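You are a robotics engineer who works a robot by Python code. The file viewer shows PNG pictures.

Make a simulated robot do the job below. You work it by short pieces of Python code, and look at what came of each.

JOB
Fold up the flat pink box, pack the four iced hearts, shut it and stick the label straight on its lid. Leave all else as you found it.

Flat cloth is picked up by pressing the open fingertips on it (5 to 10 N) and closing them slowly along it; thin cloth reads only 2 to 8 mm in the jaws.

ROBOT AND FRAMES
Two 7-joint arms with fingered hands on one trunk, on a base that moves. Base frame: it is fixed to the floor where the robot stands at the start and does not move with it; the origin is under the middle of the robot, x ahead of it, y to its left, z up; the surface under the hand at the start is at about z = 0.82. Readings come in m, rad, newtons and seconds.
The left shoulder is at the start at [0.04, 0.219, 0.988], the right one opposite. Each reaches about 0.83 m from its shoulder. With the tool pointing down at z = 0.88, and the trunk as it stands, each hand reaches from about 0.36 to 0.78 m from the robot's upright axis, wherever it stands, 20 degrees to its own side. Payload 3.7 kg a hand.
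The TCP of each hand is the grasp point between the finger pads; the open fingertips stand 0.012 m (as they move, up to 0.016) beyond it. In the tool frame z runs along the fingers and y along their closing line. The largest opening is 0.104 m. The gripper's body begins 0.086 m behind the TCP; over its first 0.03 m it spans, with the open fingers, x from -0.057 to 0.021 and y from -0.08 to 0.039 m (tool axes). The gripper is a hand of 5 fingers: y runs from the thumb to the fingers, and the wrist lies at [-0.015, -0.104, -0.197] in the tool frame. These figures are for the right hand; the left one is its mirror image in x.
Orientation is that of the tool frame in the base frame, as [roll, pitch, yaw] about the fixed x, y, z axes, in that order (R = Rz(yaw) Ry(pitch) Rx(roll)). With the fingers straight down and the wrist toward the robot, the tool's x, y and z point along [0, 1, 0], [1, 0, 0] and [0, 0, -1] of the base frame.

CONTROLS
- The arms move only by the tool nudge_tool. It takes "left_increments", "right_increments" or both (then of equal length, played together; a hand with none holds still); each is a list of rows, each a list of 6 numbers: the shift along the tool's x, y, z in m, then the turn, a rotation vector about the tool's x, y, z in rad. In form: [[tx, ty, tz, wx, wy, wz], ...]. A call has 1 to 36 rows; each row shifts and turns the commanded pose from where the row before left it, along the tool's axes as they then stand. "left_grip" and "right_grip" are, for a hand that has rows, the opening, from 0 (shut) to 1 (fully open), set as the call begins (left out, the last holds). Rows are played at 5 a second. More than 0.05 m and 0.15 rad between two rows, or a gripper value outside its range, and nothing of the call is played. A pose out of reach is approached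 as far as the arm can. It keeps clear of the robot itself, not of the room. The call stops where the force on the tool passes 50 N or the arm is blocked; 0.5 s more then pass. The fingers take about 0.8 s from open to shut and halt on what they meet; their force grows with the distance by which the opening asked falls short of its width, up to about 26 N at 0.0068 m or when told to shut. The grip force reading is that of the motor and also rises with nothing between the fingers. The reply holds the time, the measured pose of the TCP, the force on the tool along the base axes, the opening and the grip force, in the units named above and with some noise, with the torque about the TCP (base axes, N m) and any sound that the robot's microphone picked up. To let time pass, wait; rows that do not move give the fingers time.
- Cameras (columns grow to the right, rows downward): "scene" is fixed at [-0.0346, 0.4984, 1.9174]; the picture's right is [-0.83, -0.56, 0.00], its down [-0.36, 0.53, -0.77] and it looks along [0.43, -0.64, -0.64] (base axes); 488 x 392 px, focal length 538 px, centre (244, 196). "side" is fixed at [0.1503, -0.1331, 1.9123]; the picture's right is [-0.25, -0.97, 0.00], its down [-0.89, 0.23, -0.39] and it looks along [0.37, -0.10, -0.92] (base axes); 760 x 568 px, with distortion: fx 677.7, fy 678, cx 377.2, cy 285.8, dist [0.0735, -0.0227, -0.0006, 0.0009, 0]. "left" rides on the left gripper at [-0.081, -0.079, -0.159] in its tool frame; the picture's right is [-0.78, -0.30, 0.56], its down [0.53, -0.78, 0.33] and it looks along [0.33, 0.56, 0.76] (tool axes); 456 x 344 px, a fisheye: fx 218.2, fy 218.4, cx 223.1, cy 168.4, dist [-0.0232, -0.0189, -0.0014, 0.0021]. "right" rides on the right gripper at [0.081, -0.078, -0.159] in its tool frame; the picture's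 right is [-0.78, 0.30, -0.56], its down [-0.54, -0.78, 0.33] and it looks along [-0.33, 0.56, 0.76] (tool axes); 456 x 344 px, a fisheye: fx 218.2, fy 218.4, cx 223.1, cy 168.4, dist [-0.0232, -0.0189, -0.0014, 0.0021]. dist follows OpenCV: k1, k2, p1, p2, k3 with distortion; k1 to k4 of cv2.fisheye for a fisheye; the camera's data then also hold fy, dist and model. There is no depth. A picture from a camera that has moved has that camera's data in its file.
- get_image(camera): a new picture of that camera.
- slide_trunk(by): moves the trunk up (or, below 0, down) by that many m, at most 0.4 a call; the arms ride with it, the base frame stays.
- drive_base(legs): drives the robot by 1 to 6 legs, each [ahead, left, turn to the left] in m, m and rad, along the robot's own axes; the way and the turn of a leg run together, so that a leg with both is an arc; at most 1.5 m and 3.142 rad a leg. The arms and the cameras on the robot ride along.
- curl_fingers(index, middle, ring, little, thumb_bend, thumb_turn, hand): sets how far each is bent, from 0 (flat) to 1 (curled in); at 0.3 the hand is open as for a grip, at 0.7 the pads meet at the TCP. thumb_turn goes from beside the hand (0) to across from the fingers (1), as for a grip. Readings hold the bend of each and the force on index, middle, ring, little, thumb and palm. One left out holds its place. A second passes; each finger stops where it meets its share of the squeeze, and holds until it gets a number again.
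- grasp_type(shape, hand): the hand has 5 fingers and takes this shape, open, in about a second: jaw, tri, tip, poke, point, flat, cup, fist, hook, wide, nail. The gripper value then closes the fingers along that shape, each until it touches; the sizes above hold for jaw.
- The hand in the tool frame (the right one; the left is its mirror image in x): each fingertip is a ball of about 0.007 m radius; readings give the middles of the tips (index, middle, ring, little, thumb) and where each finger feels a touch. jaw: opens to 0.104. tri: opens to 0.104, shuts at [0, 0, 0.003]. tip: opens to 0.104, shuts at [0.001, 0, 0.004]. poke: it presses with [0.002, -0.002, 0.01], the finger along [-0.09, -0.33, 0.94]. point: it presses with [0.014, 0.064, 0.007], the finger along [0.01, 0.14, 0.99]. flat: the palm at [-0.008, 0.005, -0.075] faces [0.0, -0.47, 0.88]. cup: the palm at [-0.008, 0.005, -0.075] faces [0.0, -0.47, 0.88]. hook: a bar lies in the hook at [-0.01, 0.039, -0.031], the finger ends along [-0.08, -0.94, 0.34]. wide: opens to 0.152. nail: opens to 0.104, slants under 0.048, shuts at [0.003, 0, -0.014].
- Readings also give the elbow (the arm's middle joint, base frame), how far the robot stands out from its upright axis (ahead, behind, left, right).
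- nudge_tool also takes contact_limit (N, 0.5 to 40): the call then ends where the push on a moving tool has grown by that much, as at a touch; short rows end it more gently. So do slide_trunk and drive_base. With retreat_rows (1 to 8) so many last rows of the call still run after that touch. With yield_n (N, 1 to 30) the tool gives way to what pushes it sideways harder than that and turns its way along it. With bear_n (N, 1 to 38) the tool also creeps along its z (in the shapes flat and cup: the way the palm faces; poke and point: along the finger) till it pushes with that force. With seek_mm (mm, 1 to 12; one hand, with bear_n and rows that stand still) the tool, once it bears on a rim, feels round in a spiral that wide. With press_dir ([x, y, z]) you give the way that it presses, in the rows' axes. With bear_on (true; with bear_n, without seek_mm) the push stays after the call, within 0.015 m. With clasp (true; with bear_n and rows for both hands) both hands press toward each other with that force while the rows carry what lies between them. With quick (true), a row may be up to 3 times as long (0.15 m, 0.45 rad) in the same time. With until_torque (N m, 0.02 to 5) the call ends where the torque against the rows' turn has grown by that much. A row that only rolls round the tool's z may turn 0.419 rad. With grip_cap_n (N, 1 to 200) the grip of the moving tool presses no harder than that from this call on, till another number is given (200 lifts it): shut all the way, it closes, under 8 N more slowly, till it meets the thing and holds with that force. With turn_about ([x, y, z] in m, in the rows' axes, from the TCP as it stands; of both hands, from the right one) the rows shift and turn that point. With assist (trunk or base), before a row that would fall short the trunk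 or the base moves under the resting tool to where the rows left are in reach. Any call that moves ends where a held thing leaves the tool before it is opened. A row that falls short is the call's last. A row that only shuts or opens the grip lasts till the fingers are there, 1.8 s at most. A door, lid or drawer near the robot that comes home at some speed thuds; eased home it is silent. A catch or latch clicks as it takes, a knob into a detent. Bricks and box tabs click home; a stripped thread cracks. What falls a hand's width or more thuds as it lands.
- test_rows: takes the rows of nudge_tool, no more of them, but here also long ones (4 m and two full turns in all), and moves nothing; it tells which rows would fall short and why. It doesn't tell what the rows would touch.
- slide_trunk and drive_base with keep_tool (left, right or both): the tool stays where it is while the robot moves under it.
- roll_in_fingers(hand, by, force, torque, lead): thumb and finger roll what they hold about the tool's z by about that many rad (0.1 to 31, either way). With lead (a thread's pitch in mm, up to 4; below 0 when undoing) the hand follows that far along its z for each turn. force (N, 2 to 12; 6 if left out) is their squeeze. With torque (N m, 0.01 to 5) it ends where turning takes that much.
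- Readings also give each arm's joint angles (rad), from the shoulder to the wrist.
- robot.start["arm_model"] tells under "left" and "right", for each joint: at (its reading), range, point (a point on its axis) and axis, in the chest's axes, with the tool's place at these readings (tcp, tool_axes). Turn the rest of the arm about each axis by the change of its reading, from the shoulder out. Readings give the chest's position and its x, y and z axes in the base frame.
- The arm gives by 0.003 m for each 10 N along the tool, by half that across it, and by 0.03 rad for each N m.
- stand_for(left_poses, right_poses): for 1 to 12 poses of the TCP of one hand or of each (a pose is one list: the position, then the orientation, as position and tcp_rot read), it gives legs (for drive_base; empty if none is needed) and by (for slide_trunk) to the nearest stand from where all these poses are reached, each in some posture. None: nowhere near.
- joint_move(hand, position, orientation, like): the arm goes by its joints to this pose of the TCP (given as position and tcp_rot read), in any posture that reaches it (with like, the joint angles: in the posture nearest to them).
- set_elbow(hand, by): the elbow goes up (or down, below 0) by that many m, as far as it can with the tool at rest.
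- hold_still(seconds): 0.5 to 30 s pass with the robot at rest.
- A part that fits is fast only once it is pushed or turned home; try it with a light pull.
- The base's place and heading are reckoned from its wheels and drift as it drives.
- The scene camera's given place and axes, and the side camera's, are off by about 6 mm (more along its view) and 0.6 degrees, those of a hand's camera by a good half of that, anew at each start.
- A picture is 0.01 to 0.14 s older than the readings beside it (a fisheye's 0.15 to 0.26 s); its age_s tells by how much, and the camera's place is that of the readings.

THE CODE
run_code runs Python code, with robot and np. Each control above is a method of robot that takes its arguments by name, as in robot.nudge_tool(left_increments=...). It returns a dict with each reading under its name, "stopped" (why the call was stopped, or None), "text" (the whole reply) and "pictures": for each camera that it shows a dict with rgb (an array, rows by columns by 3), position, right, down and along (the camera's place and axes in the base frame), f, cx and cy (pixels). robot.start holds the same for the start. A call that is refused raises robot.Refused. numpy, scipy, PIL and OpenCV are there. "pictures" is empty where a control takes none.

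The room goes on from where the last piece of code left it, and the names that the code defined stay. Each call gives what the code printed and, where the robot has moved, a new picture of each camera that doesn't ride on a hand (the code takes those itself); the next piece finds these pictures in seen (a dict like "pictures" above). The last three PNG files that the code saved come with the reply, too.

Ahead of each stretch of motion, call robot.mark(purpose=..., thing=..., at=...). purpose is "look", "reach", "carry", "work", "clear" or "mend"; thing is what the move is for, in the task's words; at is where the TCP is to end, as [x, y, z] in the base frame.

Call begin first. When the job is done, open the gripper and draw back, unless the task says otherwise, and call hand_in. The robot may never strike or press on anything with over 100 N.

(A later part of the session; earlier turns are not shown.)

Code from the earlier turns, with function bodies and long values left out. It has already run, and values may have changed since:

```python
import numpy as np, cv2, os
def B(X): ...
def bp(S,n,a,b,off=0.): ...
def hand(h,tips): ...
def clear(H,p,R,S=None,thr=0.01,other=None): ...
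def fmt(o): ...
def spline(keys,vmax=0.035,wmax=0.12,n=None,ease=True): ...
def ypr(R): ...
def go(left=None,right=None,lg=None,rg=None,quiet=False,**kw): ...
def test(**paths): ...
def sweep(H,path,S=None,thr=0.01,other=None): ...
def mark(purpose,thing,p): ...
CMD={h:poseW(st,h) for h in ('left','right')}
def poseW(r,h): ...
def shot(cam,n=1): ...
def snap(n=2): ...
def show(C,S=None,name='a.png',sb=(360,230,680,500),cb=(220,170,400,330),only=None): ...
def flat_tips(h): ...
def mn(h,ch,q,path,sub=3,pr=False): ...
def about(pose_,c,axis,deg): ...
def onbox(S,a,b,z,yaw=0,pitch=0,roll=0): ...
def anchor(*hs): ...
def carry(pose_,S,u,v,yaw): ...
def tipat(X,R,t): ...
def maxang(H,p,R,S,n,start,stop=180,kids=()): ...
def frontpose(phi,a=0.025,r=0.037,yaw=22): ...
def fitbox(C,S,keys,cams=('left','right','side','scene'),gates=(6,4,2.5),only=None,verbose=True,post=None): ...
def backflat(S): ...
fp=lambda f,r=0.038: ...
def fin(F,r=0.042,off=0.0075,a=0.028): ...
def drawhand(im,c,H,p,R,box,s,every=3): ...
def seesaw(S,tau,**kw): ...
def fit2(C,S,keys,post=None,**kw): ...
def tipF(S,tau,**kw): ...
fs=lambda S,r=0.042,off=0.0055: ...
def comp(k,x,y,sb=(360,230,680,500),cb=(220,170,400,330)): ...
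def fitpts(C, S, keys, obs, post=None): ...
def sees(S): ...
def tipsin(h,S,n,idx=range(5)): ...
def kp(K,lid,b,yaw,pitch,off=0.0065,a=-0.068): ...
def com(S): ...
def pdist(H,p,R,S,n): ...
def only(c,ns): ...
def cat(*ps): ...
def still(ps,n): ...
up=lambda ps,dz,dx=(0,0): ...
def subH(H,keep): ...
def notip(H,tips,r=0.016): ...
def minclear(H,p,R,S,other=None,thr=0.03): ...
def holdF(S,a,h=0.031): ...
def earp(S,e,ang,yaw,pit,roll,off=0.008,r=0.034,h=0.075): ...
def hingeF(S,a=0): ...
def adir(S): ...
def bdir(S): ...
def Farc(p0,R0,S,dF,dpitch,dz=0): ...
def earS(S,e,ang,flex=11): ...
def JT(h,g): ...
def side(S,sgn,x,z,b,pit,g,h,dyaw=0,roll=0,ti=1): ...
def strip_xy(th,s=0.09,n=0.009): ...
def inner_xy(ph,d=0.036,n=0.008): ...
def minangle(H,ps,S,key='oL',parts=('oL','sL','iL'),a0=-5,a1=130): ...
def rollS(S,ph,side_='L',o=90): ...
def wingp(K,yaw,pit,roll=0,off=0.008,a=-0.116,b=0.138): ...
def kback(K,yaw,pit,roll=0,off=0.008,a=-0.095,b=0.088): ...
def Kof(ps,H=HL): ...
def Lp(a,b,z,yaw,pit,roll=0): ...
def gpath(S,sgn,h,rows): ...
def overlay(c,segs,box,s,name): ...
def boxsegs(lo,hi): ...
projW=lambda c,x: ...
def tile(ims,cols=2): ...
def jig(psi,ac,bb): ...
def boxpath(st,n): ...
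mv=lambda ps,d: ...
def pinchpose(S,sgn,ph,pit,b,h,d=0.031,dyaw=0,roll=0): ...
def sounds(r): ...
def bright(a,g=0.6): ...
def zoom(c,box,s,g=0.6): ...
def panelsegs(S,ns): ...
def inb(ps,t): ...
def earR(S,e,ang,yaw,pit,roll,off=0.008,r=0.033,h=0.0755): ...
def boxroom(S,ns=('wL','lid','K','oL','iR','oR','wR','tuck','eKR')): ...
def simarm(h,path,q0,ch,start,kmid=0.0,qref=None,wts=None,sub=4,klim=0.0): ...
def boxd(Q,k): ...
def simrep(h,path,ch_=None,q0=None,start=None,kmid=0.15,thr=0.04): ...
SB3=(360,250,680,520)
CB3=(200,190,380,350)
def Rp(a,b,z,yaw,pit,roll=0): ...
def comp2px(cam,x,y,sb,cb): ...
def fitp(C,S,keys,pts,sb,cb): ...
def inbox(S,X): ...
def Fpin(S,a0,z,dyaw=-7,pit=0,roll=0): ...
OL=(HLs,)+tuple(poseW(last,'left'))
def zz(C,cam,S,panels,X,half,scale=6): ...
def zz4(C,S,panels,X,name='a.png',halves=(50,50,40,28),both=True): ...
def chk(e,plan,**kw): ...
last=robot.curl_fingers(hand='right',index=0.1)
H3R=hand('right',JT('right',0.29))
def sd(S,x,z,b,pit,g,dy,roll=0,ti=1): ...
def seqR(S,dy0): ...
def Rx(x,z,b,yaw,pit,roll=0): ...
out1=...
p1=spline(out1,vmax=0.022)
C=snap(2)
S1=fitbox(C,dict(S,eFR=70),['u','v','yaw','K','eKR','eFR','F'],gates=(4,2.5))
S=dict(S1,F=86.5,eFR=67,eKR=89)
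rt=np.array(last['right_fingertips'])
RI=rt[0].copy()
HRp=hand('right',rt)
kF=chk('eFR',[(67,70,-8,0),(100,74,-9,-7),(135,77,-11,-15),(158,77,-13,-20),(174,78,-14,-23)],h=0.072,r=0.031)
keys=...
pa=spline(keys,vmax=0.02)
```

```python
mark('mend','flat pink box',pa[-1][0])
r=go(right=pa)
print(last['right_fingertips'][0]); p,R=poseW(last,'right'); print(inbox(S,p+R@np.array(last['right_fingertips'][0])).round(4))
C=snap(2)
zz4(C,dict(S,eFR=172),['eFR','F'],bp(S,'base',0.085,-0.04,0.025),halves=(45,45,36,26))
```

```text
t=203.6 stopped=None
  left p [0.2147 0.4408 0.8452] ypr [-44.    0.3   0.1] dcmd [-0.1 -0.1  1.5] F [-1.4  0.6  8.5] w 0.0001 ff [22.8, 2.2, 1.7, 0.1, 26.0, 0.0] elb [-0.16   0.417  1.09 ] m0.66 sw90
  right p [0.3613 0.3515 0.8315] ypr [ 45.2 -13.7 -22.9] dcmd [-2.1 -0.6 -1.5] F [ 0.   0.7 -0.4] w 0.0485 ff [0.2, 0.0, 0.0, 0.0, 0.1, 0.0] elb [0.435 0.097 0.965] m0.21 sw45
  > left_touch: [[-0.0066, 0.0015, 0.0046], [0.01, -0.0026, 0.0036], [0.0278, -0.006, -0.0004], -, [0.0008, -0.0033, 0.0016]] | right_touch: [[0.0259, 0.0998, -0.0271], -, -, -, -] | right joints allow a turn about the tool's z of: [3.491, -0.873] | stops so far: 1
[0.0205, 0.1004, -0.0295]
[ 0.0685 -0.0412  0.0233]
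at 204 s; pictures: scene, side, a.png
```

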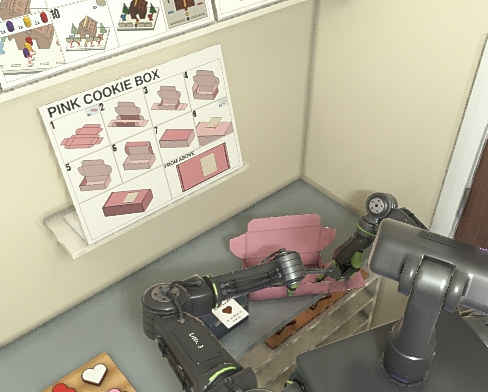

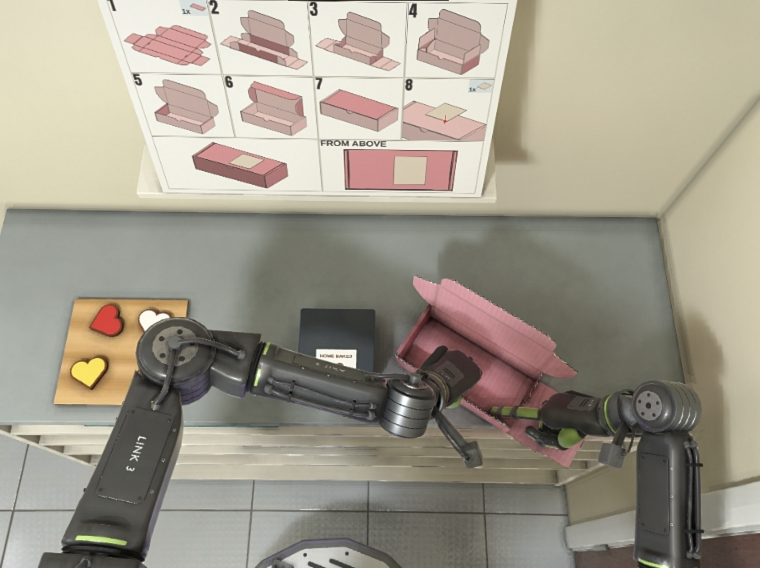

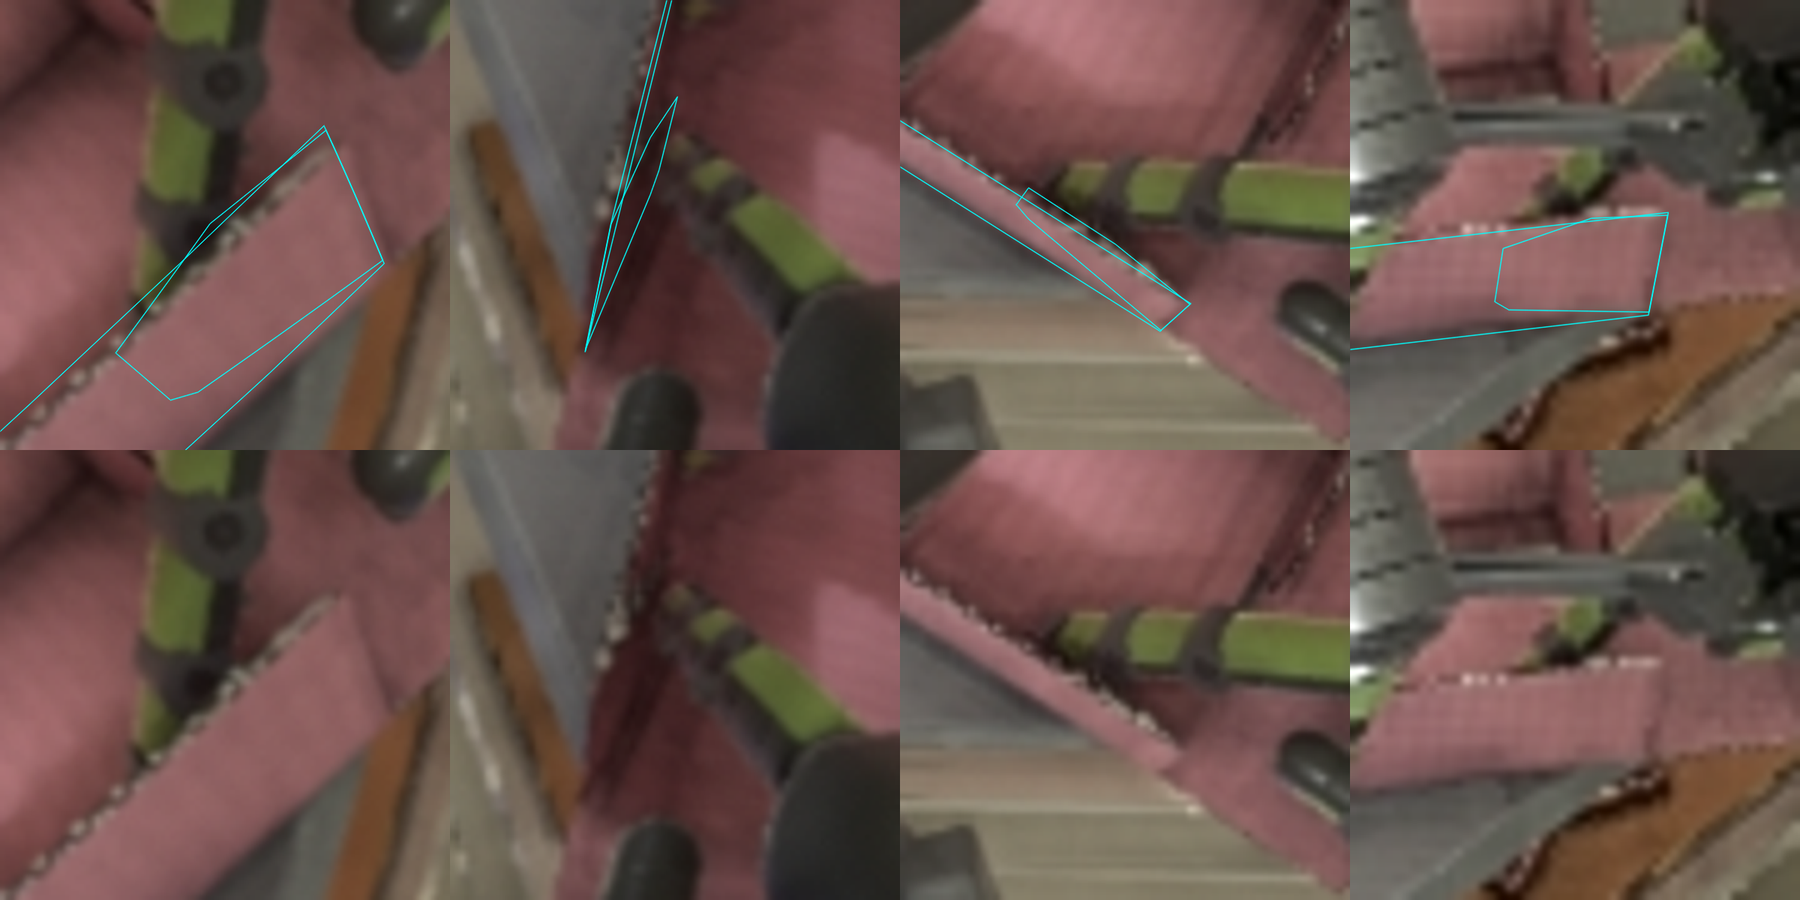

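```python
rt=np.array(last['right_fingertips']); RI=rt[0].copy(); HRp=hand('right',rt)
kb=[earR(S,'eFR',*k,h=0.073,r=0.031) for k in [(150,77,-13,-18),(120,76,-11,-12),(92,73,-9,-5)]]
pa=spline([CMD['right']]+kb+[Rp(0.135,-0.026,0.024,68,-6,2)],vmax=0.009)
print(len(pa))
mark('clear','flat pink box',pa[-1][0])
r=go(right=pa)
C=snap(2)
S1=fitbox(C,dict(S,eFR=88),['u','v','yaw','K','eKR','eFR'],gates=(6,4,2.5))
zz4(C,dict(S1),['eFR','F','base','eKR'],bp(S,'base',0.105,-0.02,0.025),halves=(45,45,36,26))
```

```text
9
t=205.8 stopped=None
  left p [0.2165 0.4392 0.8465] ypr [-44.1   0.4   0.2] dcmd [ 1.7 -1.7  2.8] F [-0.6 -0.4  7.4] w 0.0001 ff [20.8, 2.4, 2.0, 0.0, 24.6, 0.0] elb [-0.158  0.417  1.089] m0.66 sw90
  right p [0.4149 0.318  0.826 ] ypr [35.5 -5.9  2. ] dcmd [-1.6 -0.7 -0.5] F [-0.4  0.4 -0.1] w 0.05 ff [0.0, 0.0, 0.0, 0.1, 0.0, 0.0] elb [ 0.471 -0.025  0.958] m0.61 sw55
  > left_touch: [[-0.0055, 0.0019, 0.0051], [0.0111, -0.0032, 0.0033], [0.0266, -0.0056, 0.0004], -, [0.0013, -0.003, 0.0018]] | right joints allow a turn about the tool's z of: [2.443, -2.793] | stops so far: 1
{'u': 0.2398, 'v': 0.4854, 'yaw': -32.7, 'F': 86.5, 'K': 91.5, 'lid': 0.0, 'eKL': 90.0, 'eKR': 89.0, 'eFL': 90.0, 'oL': 90.0, 'sL': 90.0, 'iL': 90.0, 'eFR': 454.3, 'z': 0.8206, 'tilt': 0.0, 'bank': 0.0, 'wR': 0.0, 'oR': 0.0, 'wL': 0.0} med 0.43 {'left': (339, 708), 'right': (171, 376), 'side': (490, 3090), 'scene': (323, 1463)}
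at 206 s; pictures: scene, side, a.png
```

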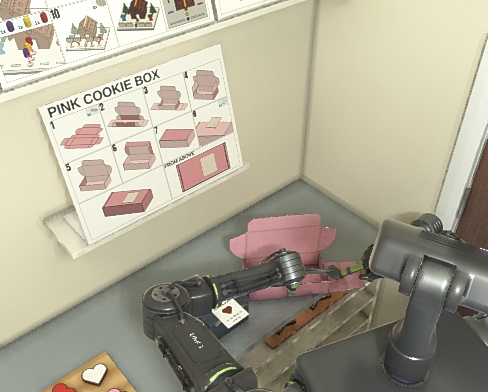

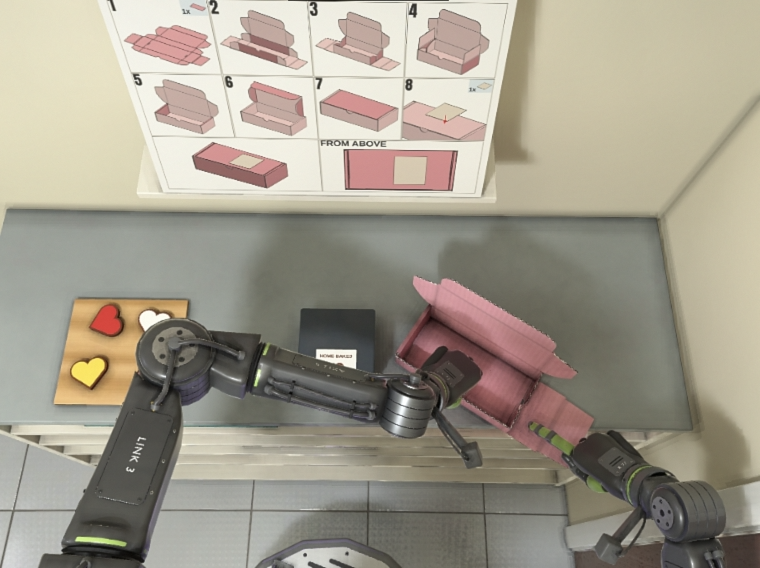

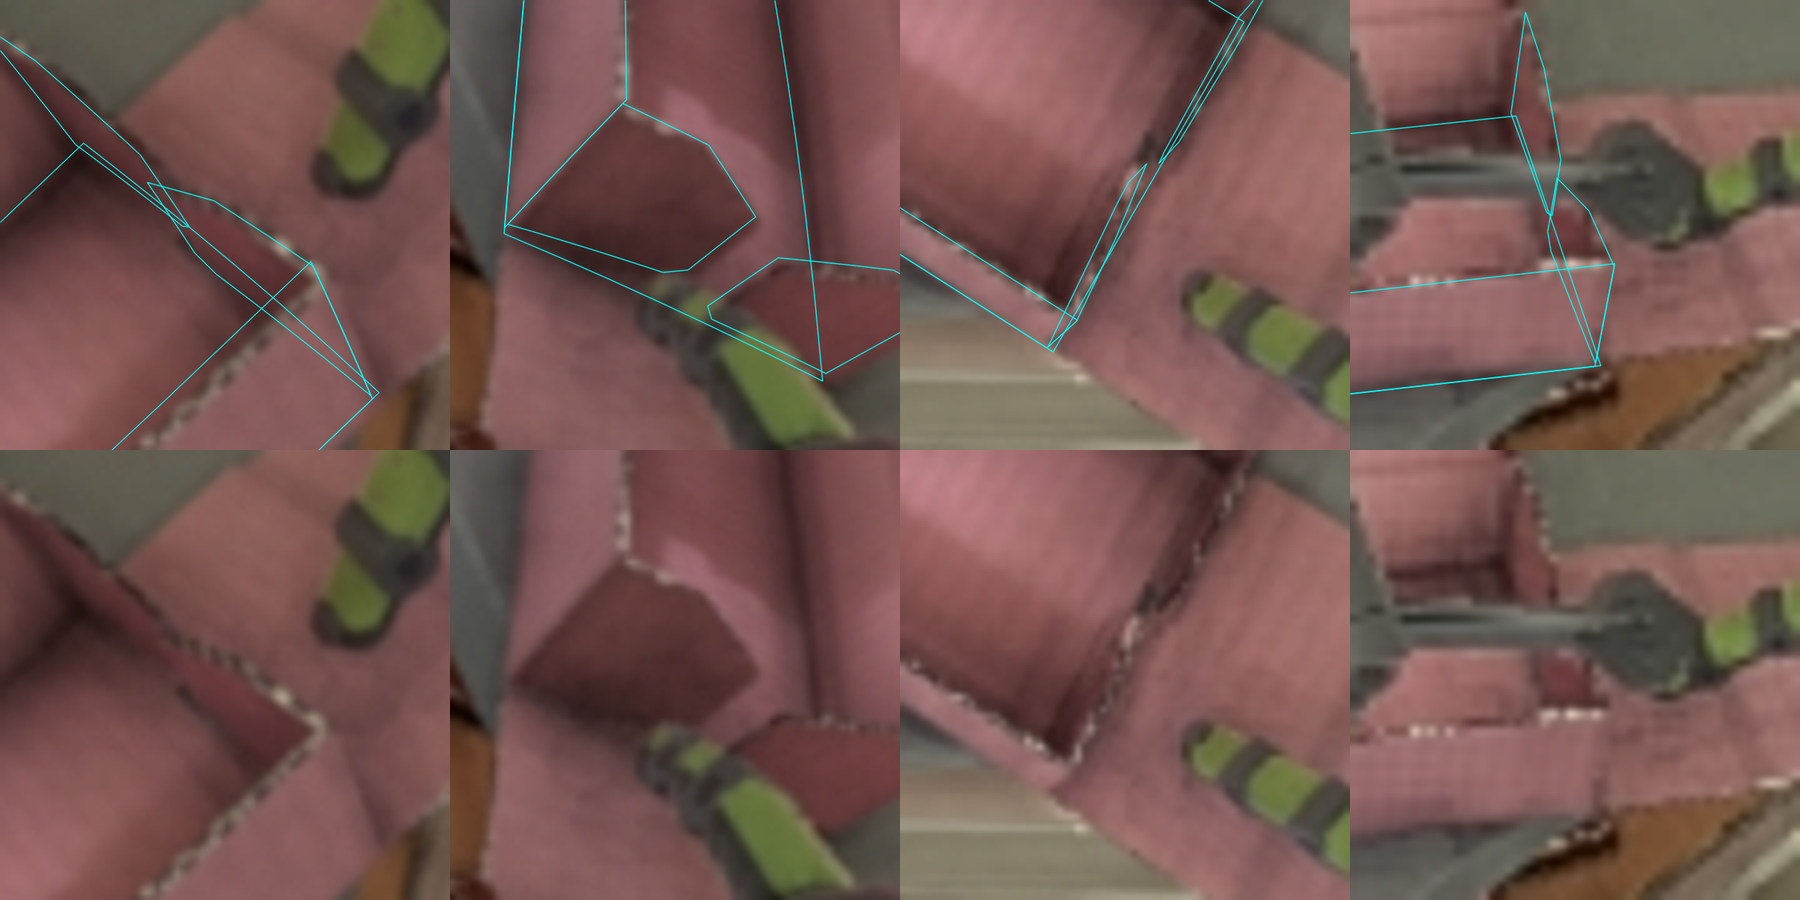

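```python
S=dict(S1,eFR=94,F=85); BX=dict(S)
RIl=np.array(last['right_fingertips'][0]); HRl=hand('right',np.array(last['right_fingertips']))
mid=Rp(0.180,-0.050,0.024,61,2,5)
RI=np.array([0.007,0.086,-0.013])
wp=Rp(0.224,-0.063,-0.020,58,12,6)
m2=Rp(0.218,-0.066,0.000,58,8,6)
pR=spline([CMD['right'],mid,m2,wp],vmax=0.02)
for i,q in enumerate(pR): print(i,inbox(S,q[0]+q[1]@RIl).round(3),fmt(clear(HRl,q[0],q[1],S,0.012,OL)),(q[0]+q[1]@[-0.015,-0.104,-0.197]).round(3))
o=simrep('right',pR)
anchor('left'); q=Farc(*CMD['left'],S,7,5)
pL=spline([CMD['left'],q],n=len(pR))
print(q[0]-CMD['left'][0],ypr(q[1]))
test(left=pL,right=pR)
```

```text
0 [ 0.143 -0.03   0.028]  [0.474 0.24  1.031]
1 [ 0.161 -0.037  0.029]  [0.48  0.21  1.022]
2 [ 0.175 -0.047  0.028]  [0.483 0.18  1.011]
3 [ 0.188 -0.061  0.026]  [0.483 0.149 0.998]
4 [ 0.199 -0.073  0.021]  [0.484 0.122 0.98 ]
5 [ 0.203 -0.073  0.01 ]  [0.491 0.114 0.956]
6 [ 0.206 -0.072  0.001]  [0.497 0.112 0.943]
right margin 0.49@4 links: wallR:24@4 | end elbow [ 0.509 -0.137  1.099] q [-0.22  1.45 -0.41  1.92  1.95 -0.25 -1.02]
[ 0.0015  0.0024 -0.0002] [-44.1999  -4.5793   1.163 ]
test: every row is in reach
left fingertips at the last pose, as now bent (base frame): [[0.371, -0.326, 0.837], [0.386, -0.315, 0.837], [0.398, -0.304, 0.84], [0.413, -0.299, 0.852], [0.371, -0.312, 0.84]]
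right fingertips at the last pose, as now bent (base frame): [[0.212, -0.44, 0.821], [0.109, -0.492, 0.826], [0.109, -0.506, 0.832], [0.109, -0.517, 0.837], [0.153, -0.463, 0.81]]
at 206 s; pictures: scene, side
```

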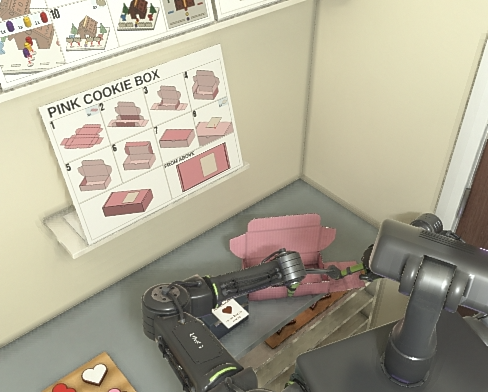

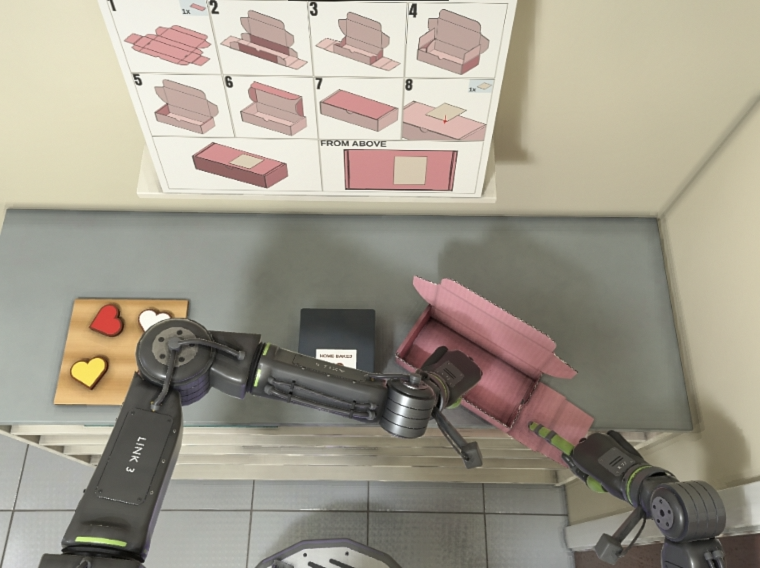

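```python
wp=Rp(0.219,-0.055,-0.020,58,12,6)
pR=spline([CMD['right'],Rp(0.180,-0.044,0.022,61,2,5),Rp(0.214,-0.057,0.000,58,8,6),wp],vmax=0.02)
pL=spline([CMD['left'],q],n=len(pR))
mark('reach','flat pink box',wp[0])
r=go(left=pL,right=pR)
last=robot.grasp_type(shape='wide',hand='right')
print(last['right_fingertips'],last['right_bend'],last['right_gripper_width'],last['left_contact_force'])
C=snap(2)
S1=fitbox(C,dict(S,F=89),['u','v','yaw','K','F'],gates=(4,2.5))
show(C,S1,'a.png',SB3,CB3)
```

```text
t=208.2 stopped=None
  left p [0.2157 0.4404 0.8443] ypr [-43.9  -4.6   1. ] dcmd [-2.5 -1.2  0.2] F [-0.7 -0.9  7.2] w 0.0001 ff [22.2, 2.1, 1.3, 0.0, 26.1, 0.0] elb [-0.153  0.415  1.091] m0.64 sw89
  right p [0.4366 0.2523 0.7703] ypr [25.1 11.9  5.9] dcmd [-1.8  0.8 -0.6] F [ 0.3  0.5 -0.1] w 0.05 ff [0.1, 0.1, 0.0, 0.0, 0.0, 0.0] elb [ 0.428 -0.157  0.946] m0.59 sw64
  > left_touch: [[-0.0061, -0.0005, 0.0049], [0.0099, -0.0033, 0.0043], [0.026, -0.0069, 0.0011], -, [0.0007, -0.0031, 0.0023]] | left joints allow a turn about the tool's z of: [1.92, -1.745] | right joints allow a turn about the tool's z of: [1.92, -2.967] | stops so far: 1
[[0.0058, 0.0828, -0.0156], [-0.0112, 0.0753, -0.0107], [-0.0282, 0.0783, -0.0134], [-0.045, 0.068, -0.0286], [0.0027, -0.0799, -0.0105]] [0.14, 0.21, 0.17, 0.15, 0.0, 0.82] 0.1262 [-0.6, 1.1, 6.6]
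{'u': 0.2401, 'v': 0.4842, 'yaw': -32.6, 'F': 86.3, 'K': 91.1, 'lid': 0.0, 'eKL': 90.0, 'eKR': 89.0, 'eFL': 90.0, 'oL': 90.0, 'sL': 90.0, 'iL': 90.0, 'eFR': 94.0, 'z': 0.8206, 'tilt': 0.0, 'bank': 0.0, 'wR': 0.0, 'oR': 0.0, 'wL': 0.0} med 0.49 {'left': (558, 777), 'right': (224, 286), 'side': (481, 3083), 'scene': (315, 1452)}
at 209 s; pictures: scene, side, a.png
```

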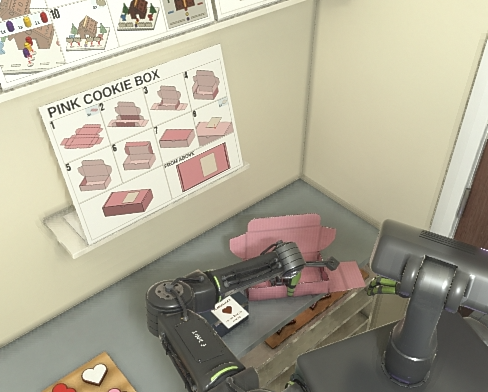

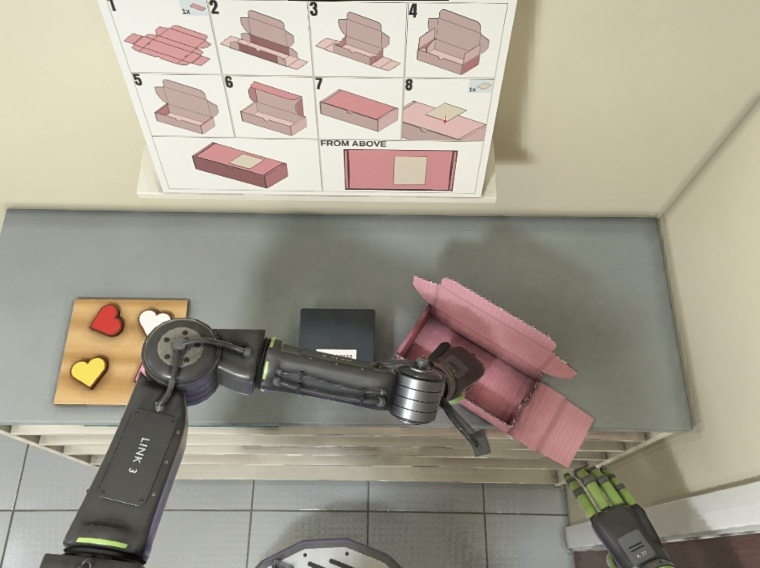

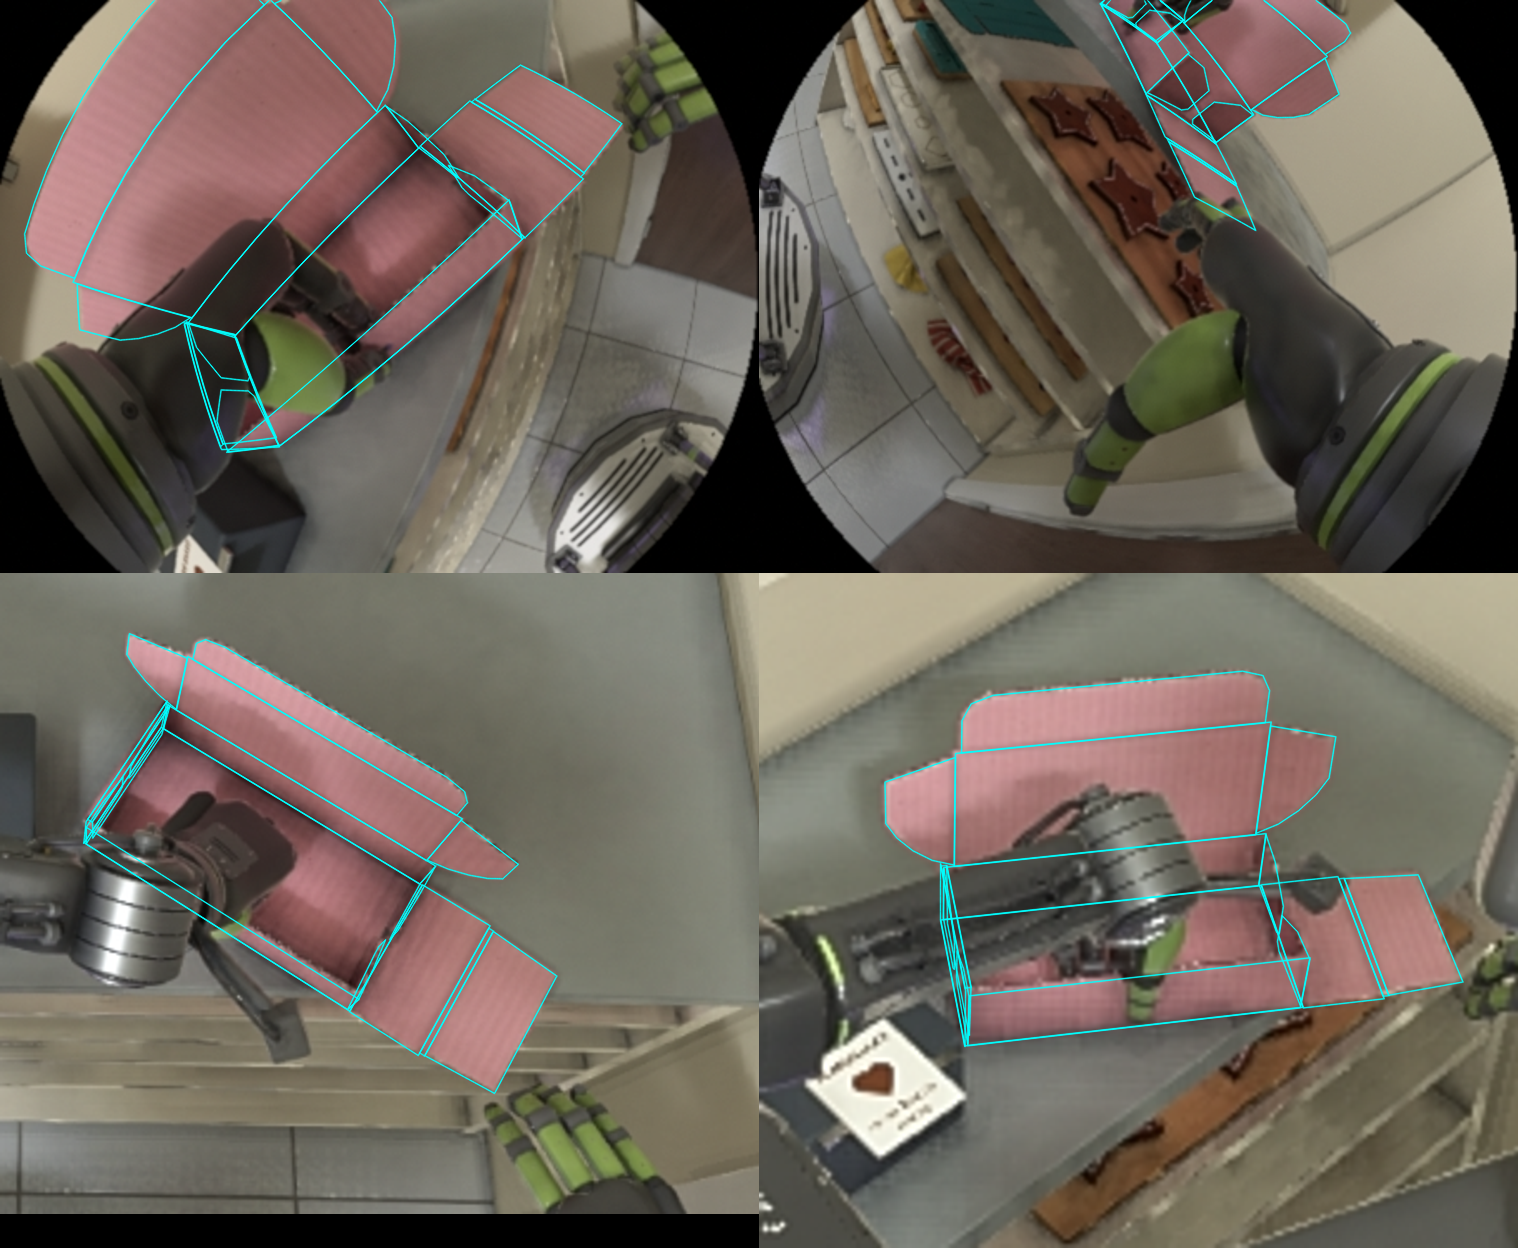

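```python
S=dict(S1,F=87.5); BX=dict(S)
WT=np.array([[0.006,0.084,-0.016],[-0.011,0.084,-0.015],[-0.028,0.084,-0.018],[-0.045,0.074,-0.034],[0.002,-0.085,-0.012]]); HW=hand('right',WT); RI=WT[0].copy()
OL=(hand('left',np.array(last['left_fingertips'])),)+tuple(poseW(last,'left'))
keys=[CMD['right'],Rp(0.205,-0.043,-0.027,58,14,6),Rp(0.191,-0.032,-0.025,58,15,6)]
lift=[Rx(*strip_xy(th,s,n),b,y,pit,ro) for th,s,n,b,y,pit,ro in((8,0.084,0.016,-0.030,59,16,6),(28,0.085,0.012,-0.028,62,17,5),(52,0.085,0.009,-0.027,68,18,3),(73,0.084,0.008,-0.026,73,19,2),(91,0.083,0.007,-0.025,77,20,0))]
p2=spline(keys+lift,vmax=0.013)
o=simrep('right',p2)
for i,(q,x) in enumerate(zip(p2,o)):
    th,w=minangle(HW,q,S,key='oR',parts=('oR','sR','iR'),a1=91)
    print(i,ypr(q[1]).round(0),'wr',x[3].round(3),inbox(S,q[0]+q[1]@RI).round(3),th,w,'|',fmt({k:v for k,v in clear(HW,q[0],q[1],dict(S,oR=max(th,0)),0.014,OL).items() if k[0] not in('oR','sR','iR')}))
test(right=p2)
```

```text
right margin 0.62@0 links: wallR:24@10 frame:11@12 | end elbow [ 0.454 -0.034  0.942] q [ 0.31  0.81 -0.17  1.71  1.64 -1.2  -0.93]
0 [25. 13.  6.] wr [0.496 0.124 0.936] [ 0.217 -0.052 -0.021] -5 None | 
1 [25. 14.  6.] wr [0.494 0.132 0.927] [ 0.209 -0.046 -0.027] -5 None | 
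2 [25. 14.  6.] wr [0.491 0.143 0.924] [ 0.198 -0.038 -0.026] 8.0 [('iR', 'middle1'), ('iR', 'middle')] | 
3 [25. 15.  6.] wr [0.489 0.151 0.924] [ 0.191 -0.032 -0.024] 13.0 [('iR', 'middle1'), ('iR', 'middle')] | 
4 [26. 16.  6.] wr [0.493 0.152 0.935] [ 0.191 -0.03  -0.011] 19.0 [('iR', 'middle1'), ('iR', 'middle')] | 
5 [27. 16.  6.] wr [0.497 0.154 0.947] [ 0.19  -0.03   0.004] 24.0 [('iR', 'middle1'), ('iR', 'middle')] | 
6 [28. 17.  5.] wr [0.501 0.158 0.959] [ 0.188 -0.029  0.017] 28.0 [('iR', 'middle')] | 
7 [29. 17.  5.] wr [0.506 0.162 0.97 ] [ 0.186 -0.028  0.03 ] 33.0 [('iR', 'middle')] | 
8 [31. 17.  4.] wr [0.51 0.17 0.98] [ 0.181 -0.027  0.042] 39.0 [('iR', 'middle')] | 
9 [33. 18.  4.] wr [0.512 0.18  0.99 ] [ 0.173 -0.027  0.053] 46.0 [('iR', 'middle')] | 
10 [36. 18.  3.] wr [0.513 0.191 0.998] [ 0.164 -0.027  0.062] 53.0 [('iR', 'index'), ('iR', 'middle')] | frame/wrist:12
11 [38. 18.  3.] wr [0.512 0.202 1.004] [ 0.154 -0.027  0.07 ] 62.0 [('iR', 'index')] | frame/wrist:7
12 [40. 19.  2.] wr [0.51  0.214 1.009] [ 0.142 -0.026  0.077] 71.0 [('iR', 'index')] | frame/wrist:6
13 [42. 19.  2.] wr [0.507 0.227 1.01 ] [ 0.13  -0.026  0.08 ] 79.0 [('iR', 'index')] | frame/wrist:7
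14 [44. 20.  1.] wr [0.504 0.24  1.01 ] [ 0.117 -0.025  0.082] 88.0 [('iR', 'index')] | frame/wrist:10
15 [44. 20. -0.] wr [0.502 0.247 1.01 ] [ 0.111 -0.025  0.083] 92.0 [('iR', 'index')] | frame/wrist:12
test: every row is in reach
right fingertips at the last pose, as now bent (base frame): [[0.311, -0.409, 0.902], [0.321, -0.424, 0.9], [0.327, -0.438, 0.904], [0.325, -0.46, 0.919], [0.177, -0.49, 0.844]]
at 209 s; pictures: scene, side
```

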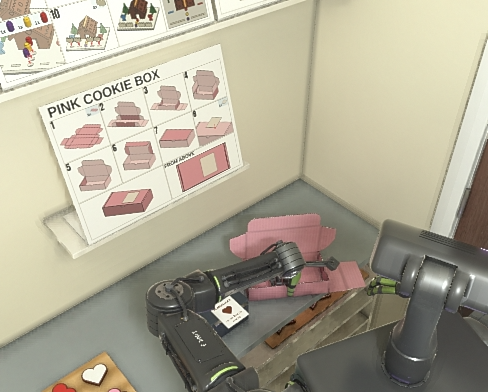

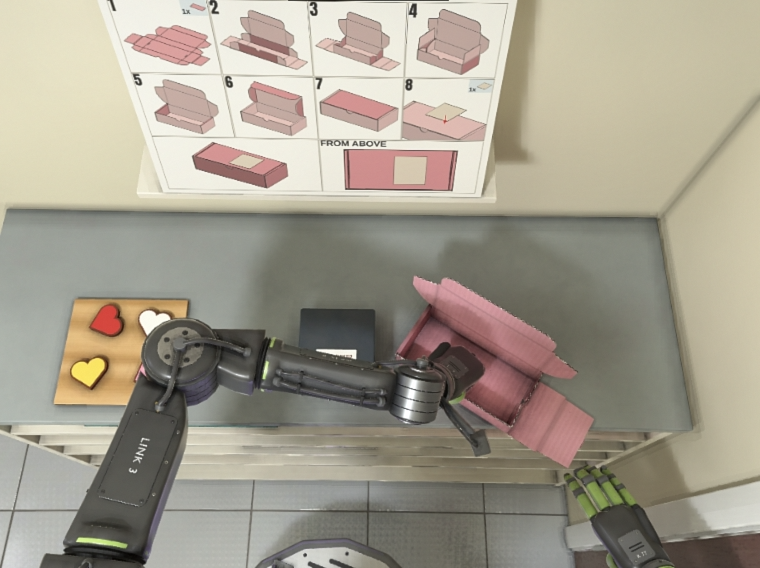

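```python
lift=[Rx(*strip_xy(th,s,n),b,y,pit,ro) for th,s,n,b,y,pit,ro in((8,0.084,0.016,-0.030,58,15,6),(28,0.085,0.012,-0.028,59,16,6),(52,0.085,0.009,-0.027,63,16,6),(73,0.084,0.008,-0.026,68,17,5),(91,0.083,0.007,-0.025,73,18,3))]
p2=spline(keys+lift,vmax=0.012)
o=simrep('right',p2); print(max(x[3][0] for x in o)); sweep(HW,p2,None,0.03,OL)
mark('work','flat pink box',p2[-1][0])
r=go(right=p2)
print(last['right_fingertips'],last['right_gripper_width'])
C=snap(2)
S1=fitbox(C,dict(S,oR=89),['u','v','yaw','K','oR','iR'],gates=(8,6,4,2.5))
show(C,S1,'a.png',SB3,CB3)
```

```text
right margin 0.58@11 links: frame:35@16 | end elbow [ 0.471 -0.054  0.965] q [ 0.29  0.93 -0.25  1.82  1.61 -1.04 -0.83]
0.4962864756504674
clear(18 rows): counter/little:27@4 counter/middle:26@6 counter/ring:20@5 frame/wrist:30@16
t=213.6 stopped=None
  left p [0.2157 0.4407 0.8443] ypr [-43.7  -4.6   0.8] dcmd [-2.4 -0.9  0.2] F [-0.9  0.2  7.1] w 0.0001 ff [20.3, 1.6, 1.1, 0.1, 23.5, 0.0] elb [-0.153  0.415  1.09 ] m0.63 sw89
  right p [0.3729 0.351  0.8626] ypr [40.3 18.   2.9] dcmd [-2.  -0.5 -0.3] F [ 0.3 -0.1 -0.9] w 0.1516 ff [0.4, 0.0, 0.0, 0.0, 0.1, 0.0] elb [ 0.456 -0.046  0.942] m0.68 sw52
  > left_touch: [[-0.0061, -0.0003, 0.0042], [0.0102, -0.0031, 0.0041], [0.0263, -0.0055, 0.0012], -, [0.001, -0.0035, 0.0023]] | right_touch: [[0.0096, 0.0895, -0.0089], -, -, -, -] | right joints allow a turn about the tool's z of: [2.094, -2.793] | stops so far: 1
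[[0.0062, 0.082, -0.0141], [-0.0113, 0.0838, -0.0132], [-0.0278, 0.083, -0.017], [-0.0462, 0.0765, -0.0373], [-0.0003, -0.084, -0.0144]] 0.1516
{'u': 0.2391, 'v': 0.4843, 'yaw': -32.7, 'F': 87.5, 'K': 91.0, 'lid': 0.0, 'eKL': 90.0, 'eKR': 89.0, 'eFL': 90.0, 'oL': 90.0, 'sL': 90.0, 'iL': 90.0, 'eFR': 94.0, 'z': 0.8206, 'tilt': 0.0, 'bank': 0.0, 'wR': 0.0, 'oR': 85.1, 'wL': 0.0, 'iR': 12.0} med 0.53 {'left': (469, 672), 'right': (246, 485), 'side': (363, 2960), 'scene': (274, 1390)}
at 214 s; pictures: scene, side, a.png
```

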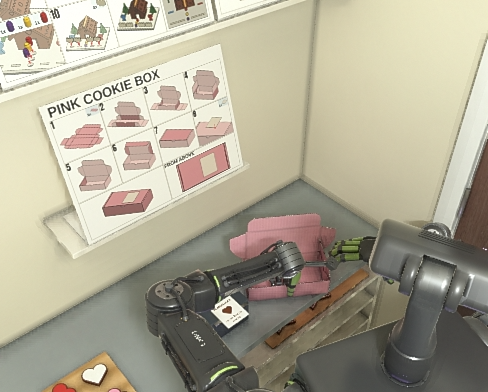

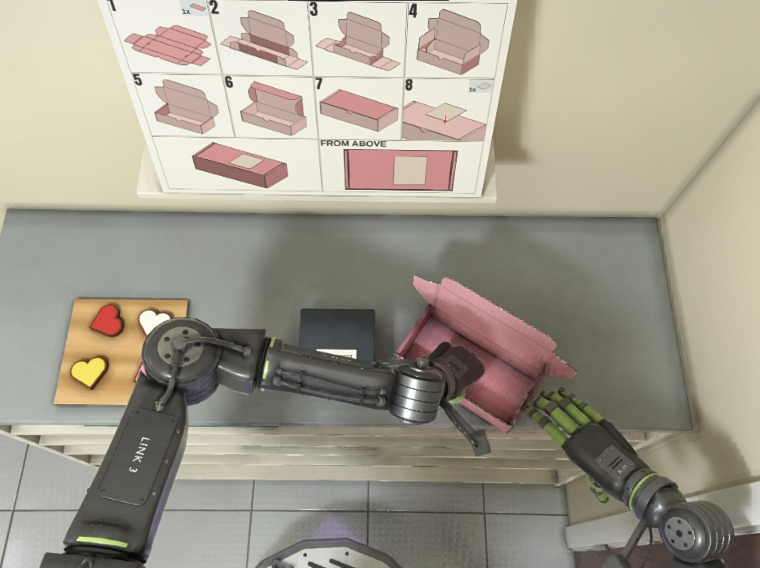

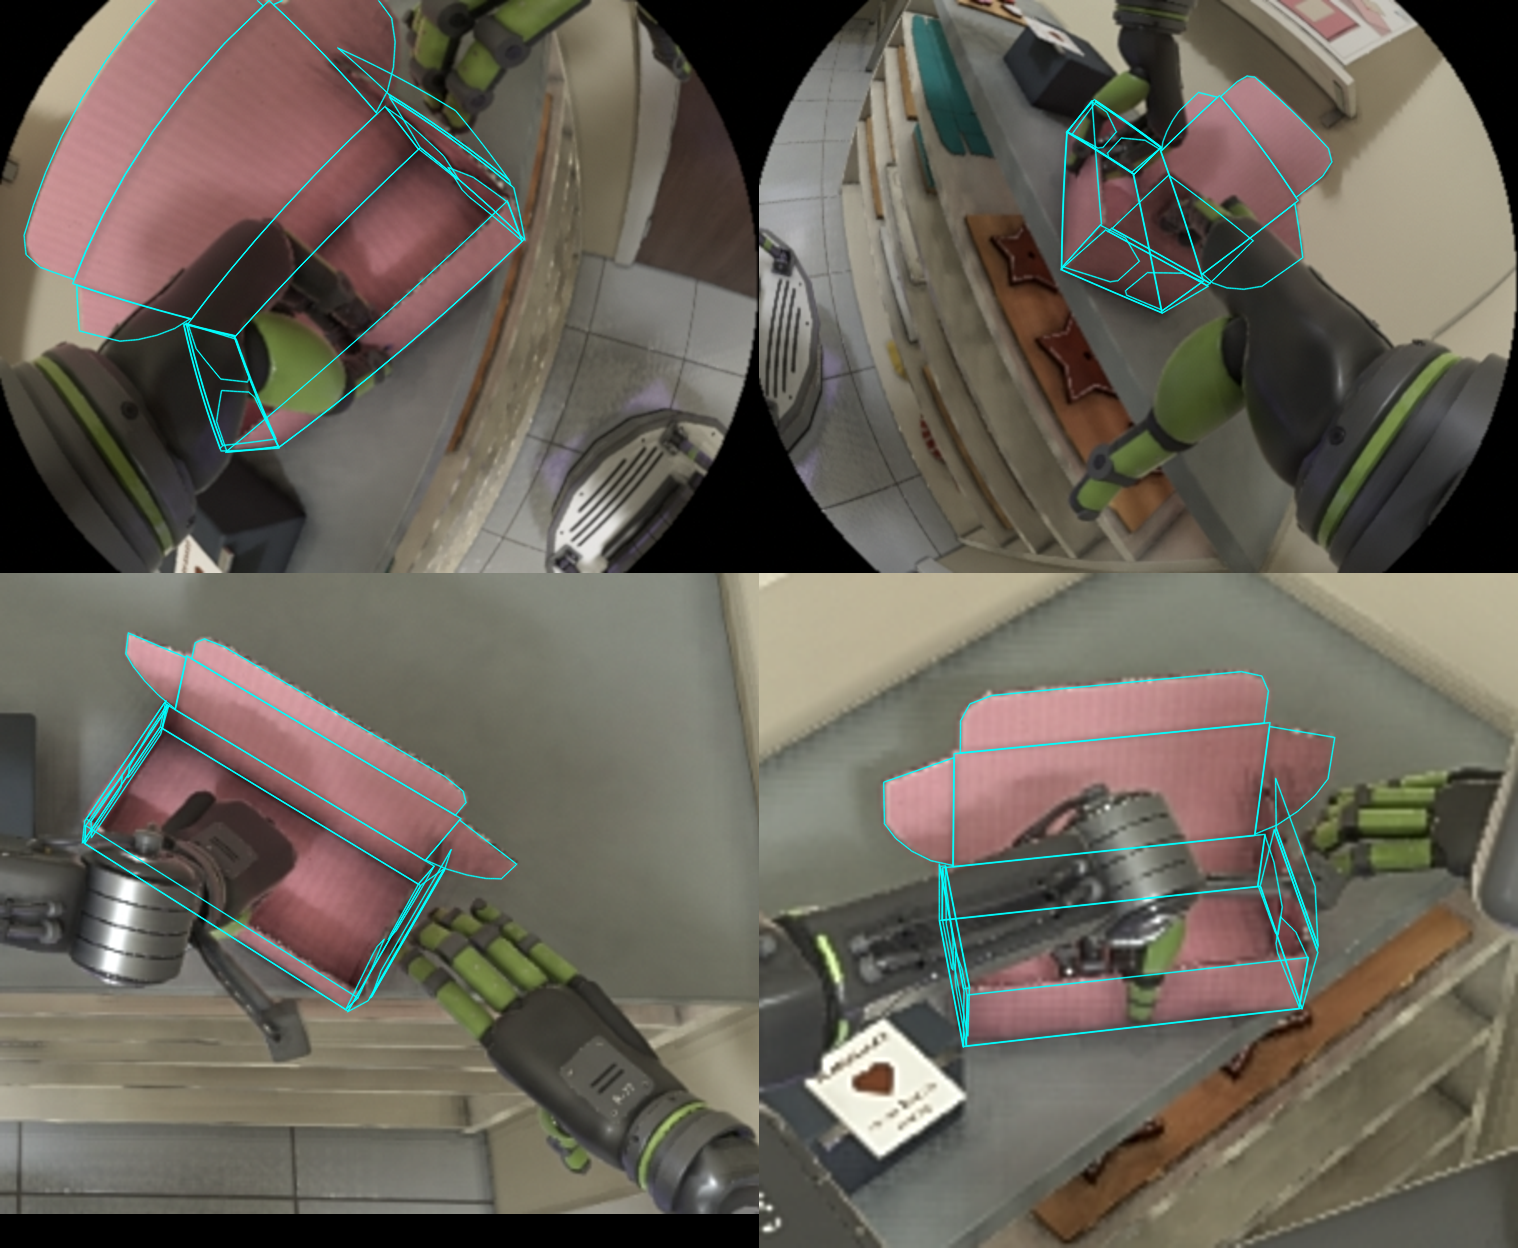

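```python
S=dict(S,u=0.2398,v=0.4845,yaw=-32.6,oR=90,sR=0,iR=0); BX=dict(S)
Cq=[sd(S,*inner_xy(ph,0.031),-0.008,pit,0.29,-13+ph/20) for ph,pit in ((20,27),(40,27),(60,27),(80,26),(98,23),(112,20),(122,17))]
p3=spline([CMD['right'],Cq[0]],n=5,ease=False)
for i,q in enumerate(p3):
    f=(i+1)/5; tips=WT*(1-f)+JT('right',0.29)*f
    print(i,inbox(S,q[0]+tips@q[1].T)[[0,1,4]].round(3).tolist())
for q,ph in zip(Cq,(20,40,60,80,98,112,122)): print(ph,fmt(clear(H3R,*q,rollS(S,ph,'R'),0.012,OL)))
mark('work','flat pink box',Cq[-1][0])
r=go(right=p3,rg=0.198)
print(last['right_fingertips'],last['right_gripper_width'])
C=snap(2)
show(C,rollS(S,20,'R'),'a.png',SB3,CB3)
```

```text
0 [[0.109, -0.026, 0.085], [0.114, -0.009, 0.085], [0.241, -0.057, 0.033]]
1 [[0.107, -0.026, 0.086], [0.111, -0.009, 0.086], [0.215, -0.049, 0.04]]
2 [[0.104, -0.026, 0.086], [0.108, -0.009, 0.086], [0.189, -0.041, 0.048]]
3 [[0.101, -0.025, 0.086], [0.104, -0.009, 0.086], [0.163, -0.034, 0.057]]
4 [[0.097, -0.025, 0.085], [0.1, -0.008, 0.085], [0.138, -0.027, 0.066]]
20 iR/index:-5 iR/index1:11 iR/middle:-3 iR/ring:4
40 iR/index:-4 iR/middle:-2 iR/ring:4
60 eFR/thumb:11 iR/index:-3 iR/middle:-2 iR/ring:4 iR/thumb:7 oR/thumb:6 sR/thumb:6
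80 eFR/thumb:3 iR/index:-2 iR/middle:-1 iR/ring:3 iR/thumb:4 oR/thumb:-1 other/middle:10 other/middle1:10 sR/thumb:0
98 eFR/thumb:1 iR/index:-1 iR/middle:-1 iR/ring:2 iR/thumb:7 oR/thumb:-3 other/index:8 other/index1:8 other/middle:5 other/middle1:5 sR/thumb:4
112 eFR/thumb:2 iR/index:0 iR/middle:-1 iR/ring:2 iR/thumb:11 oR/thumb:-2 other/index:7 other/index1:7 other/middle:3 other/middle1:3 sR/thumb:8
122 eFR/thumb:4 iR/index:0 iR/little:10 iR/middle:-1 iR/ring:2 oR/thumb:0 other/index:7 other/index1:7 other/middle:3 other/middle1:3 sR/thumb:11
t=215.2 stopped=None
  left p [0.2157 0.4408 0.8442] ypr [-43.7  -4.6   0.8] dcmd [-2.5 -0.8  0.1] F [ 0.1 -0.2  7. ] w 0.0001 ff [20.3, 1.6, 1.2, 0.0, 23.2, 0.0] elb [-0.153  0.415  1.09 ] m0.63 sw89
  right p [0.3265 0.4002 0.8965] ypr [45.4 27.  -0.1] dcmd [-1.  -0.6 -2.8] F [ 0.2 -0.4  1. ] w 0.0519 ff [0.9, 0.0, 0.1, 0.0, 0.0, 0.0] elb [0.438 0.012 0.928] m0.78 sw43
  > left_touch: [[-0.0065, 0.0, 0.0046], [0.0102, -0.0023, 0.0041], [0.0256, -0.0062, 0.0022], -, [0.0011, -0.003, 0.0017]] | right_touch: [[0.01, 0.0261, 0.0115], -, -, -, -] | right joints allow a turn about the tool's z of: [2.094, -2.618] | stops so far: 1
[[0.0064, 0.0248, 0.0043], [-0.0113, 0.0268, 0.0044], [-0.0263, 0.0292, -0.0012], [-0.0417, 0.0259, -0.0122], [-0.0003, -0.0412, 0.0032]] 0.0519
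at 216 s; pictures: scene, side, a.png
```

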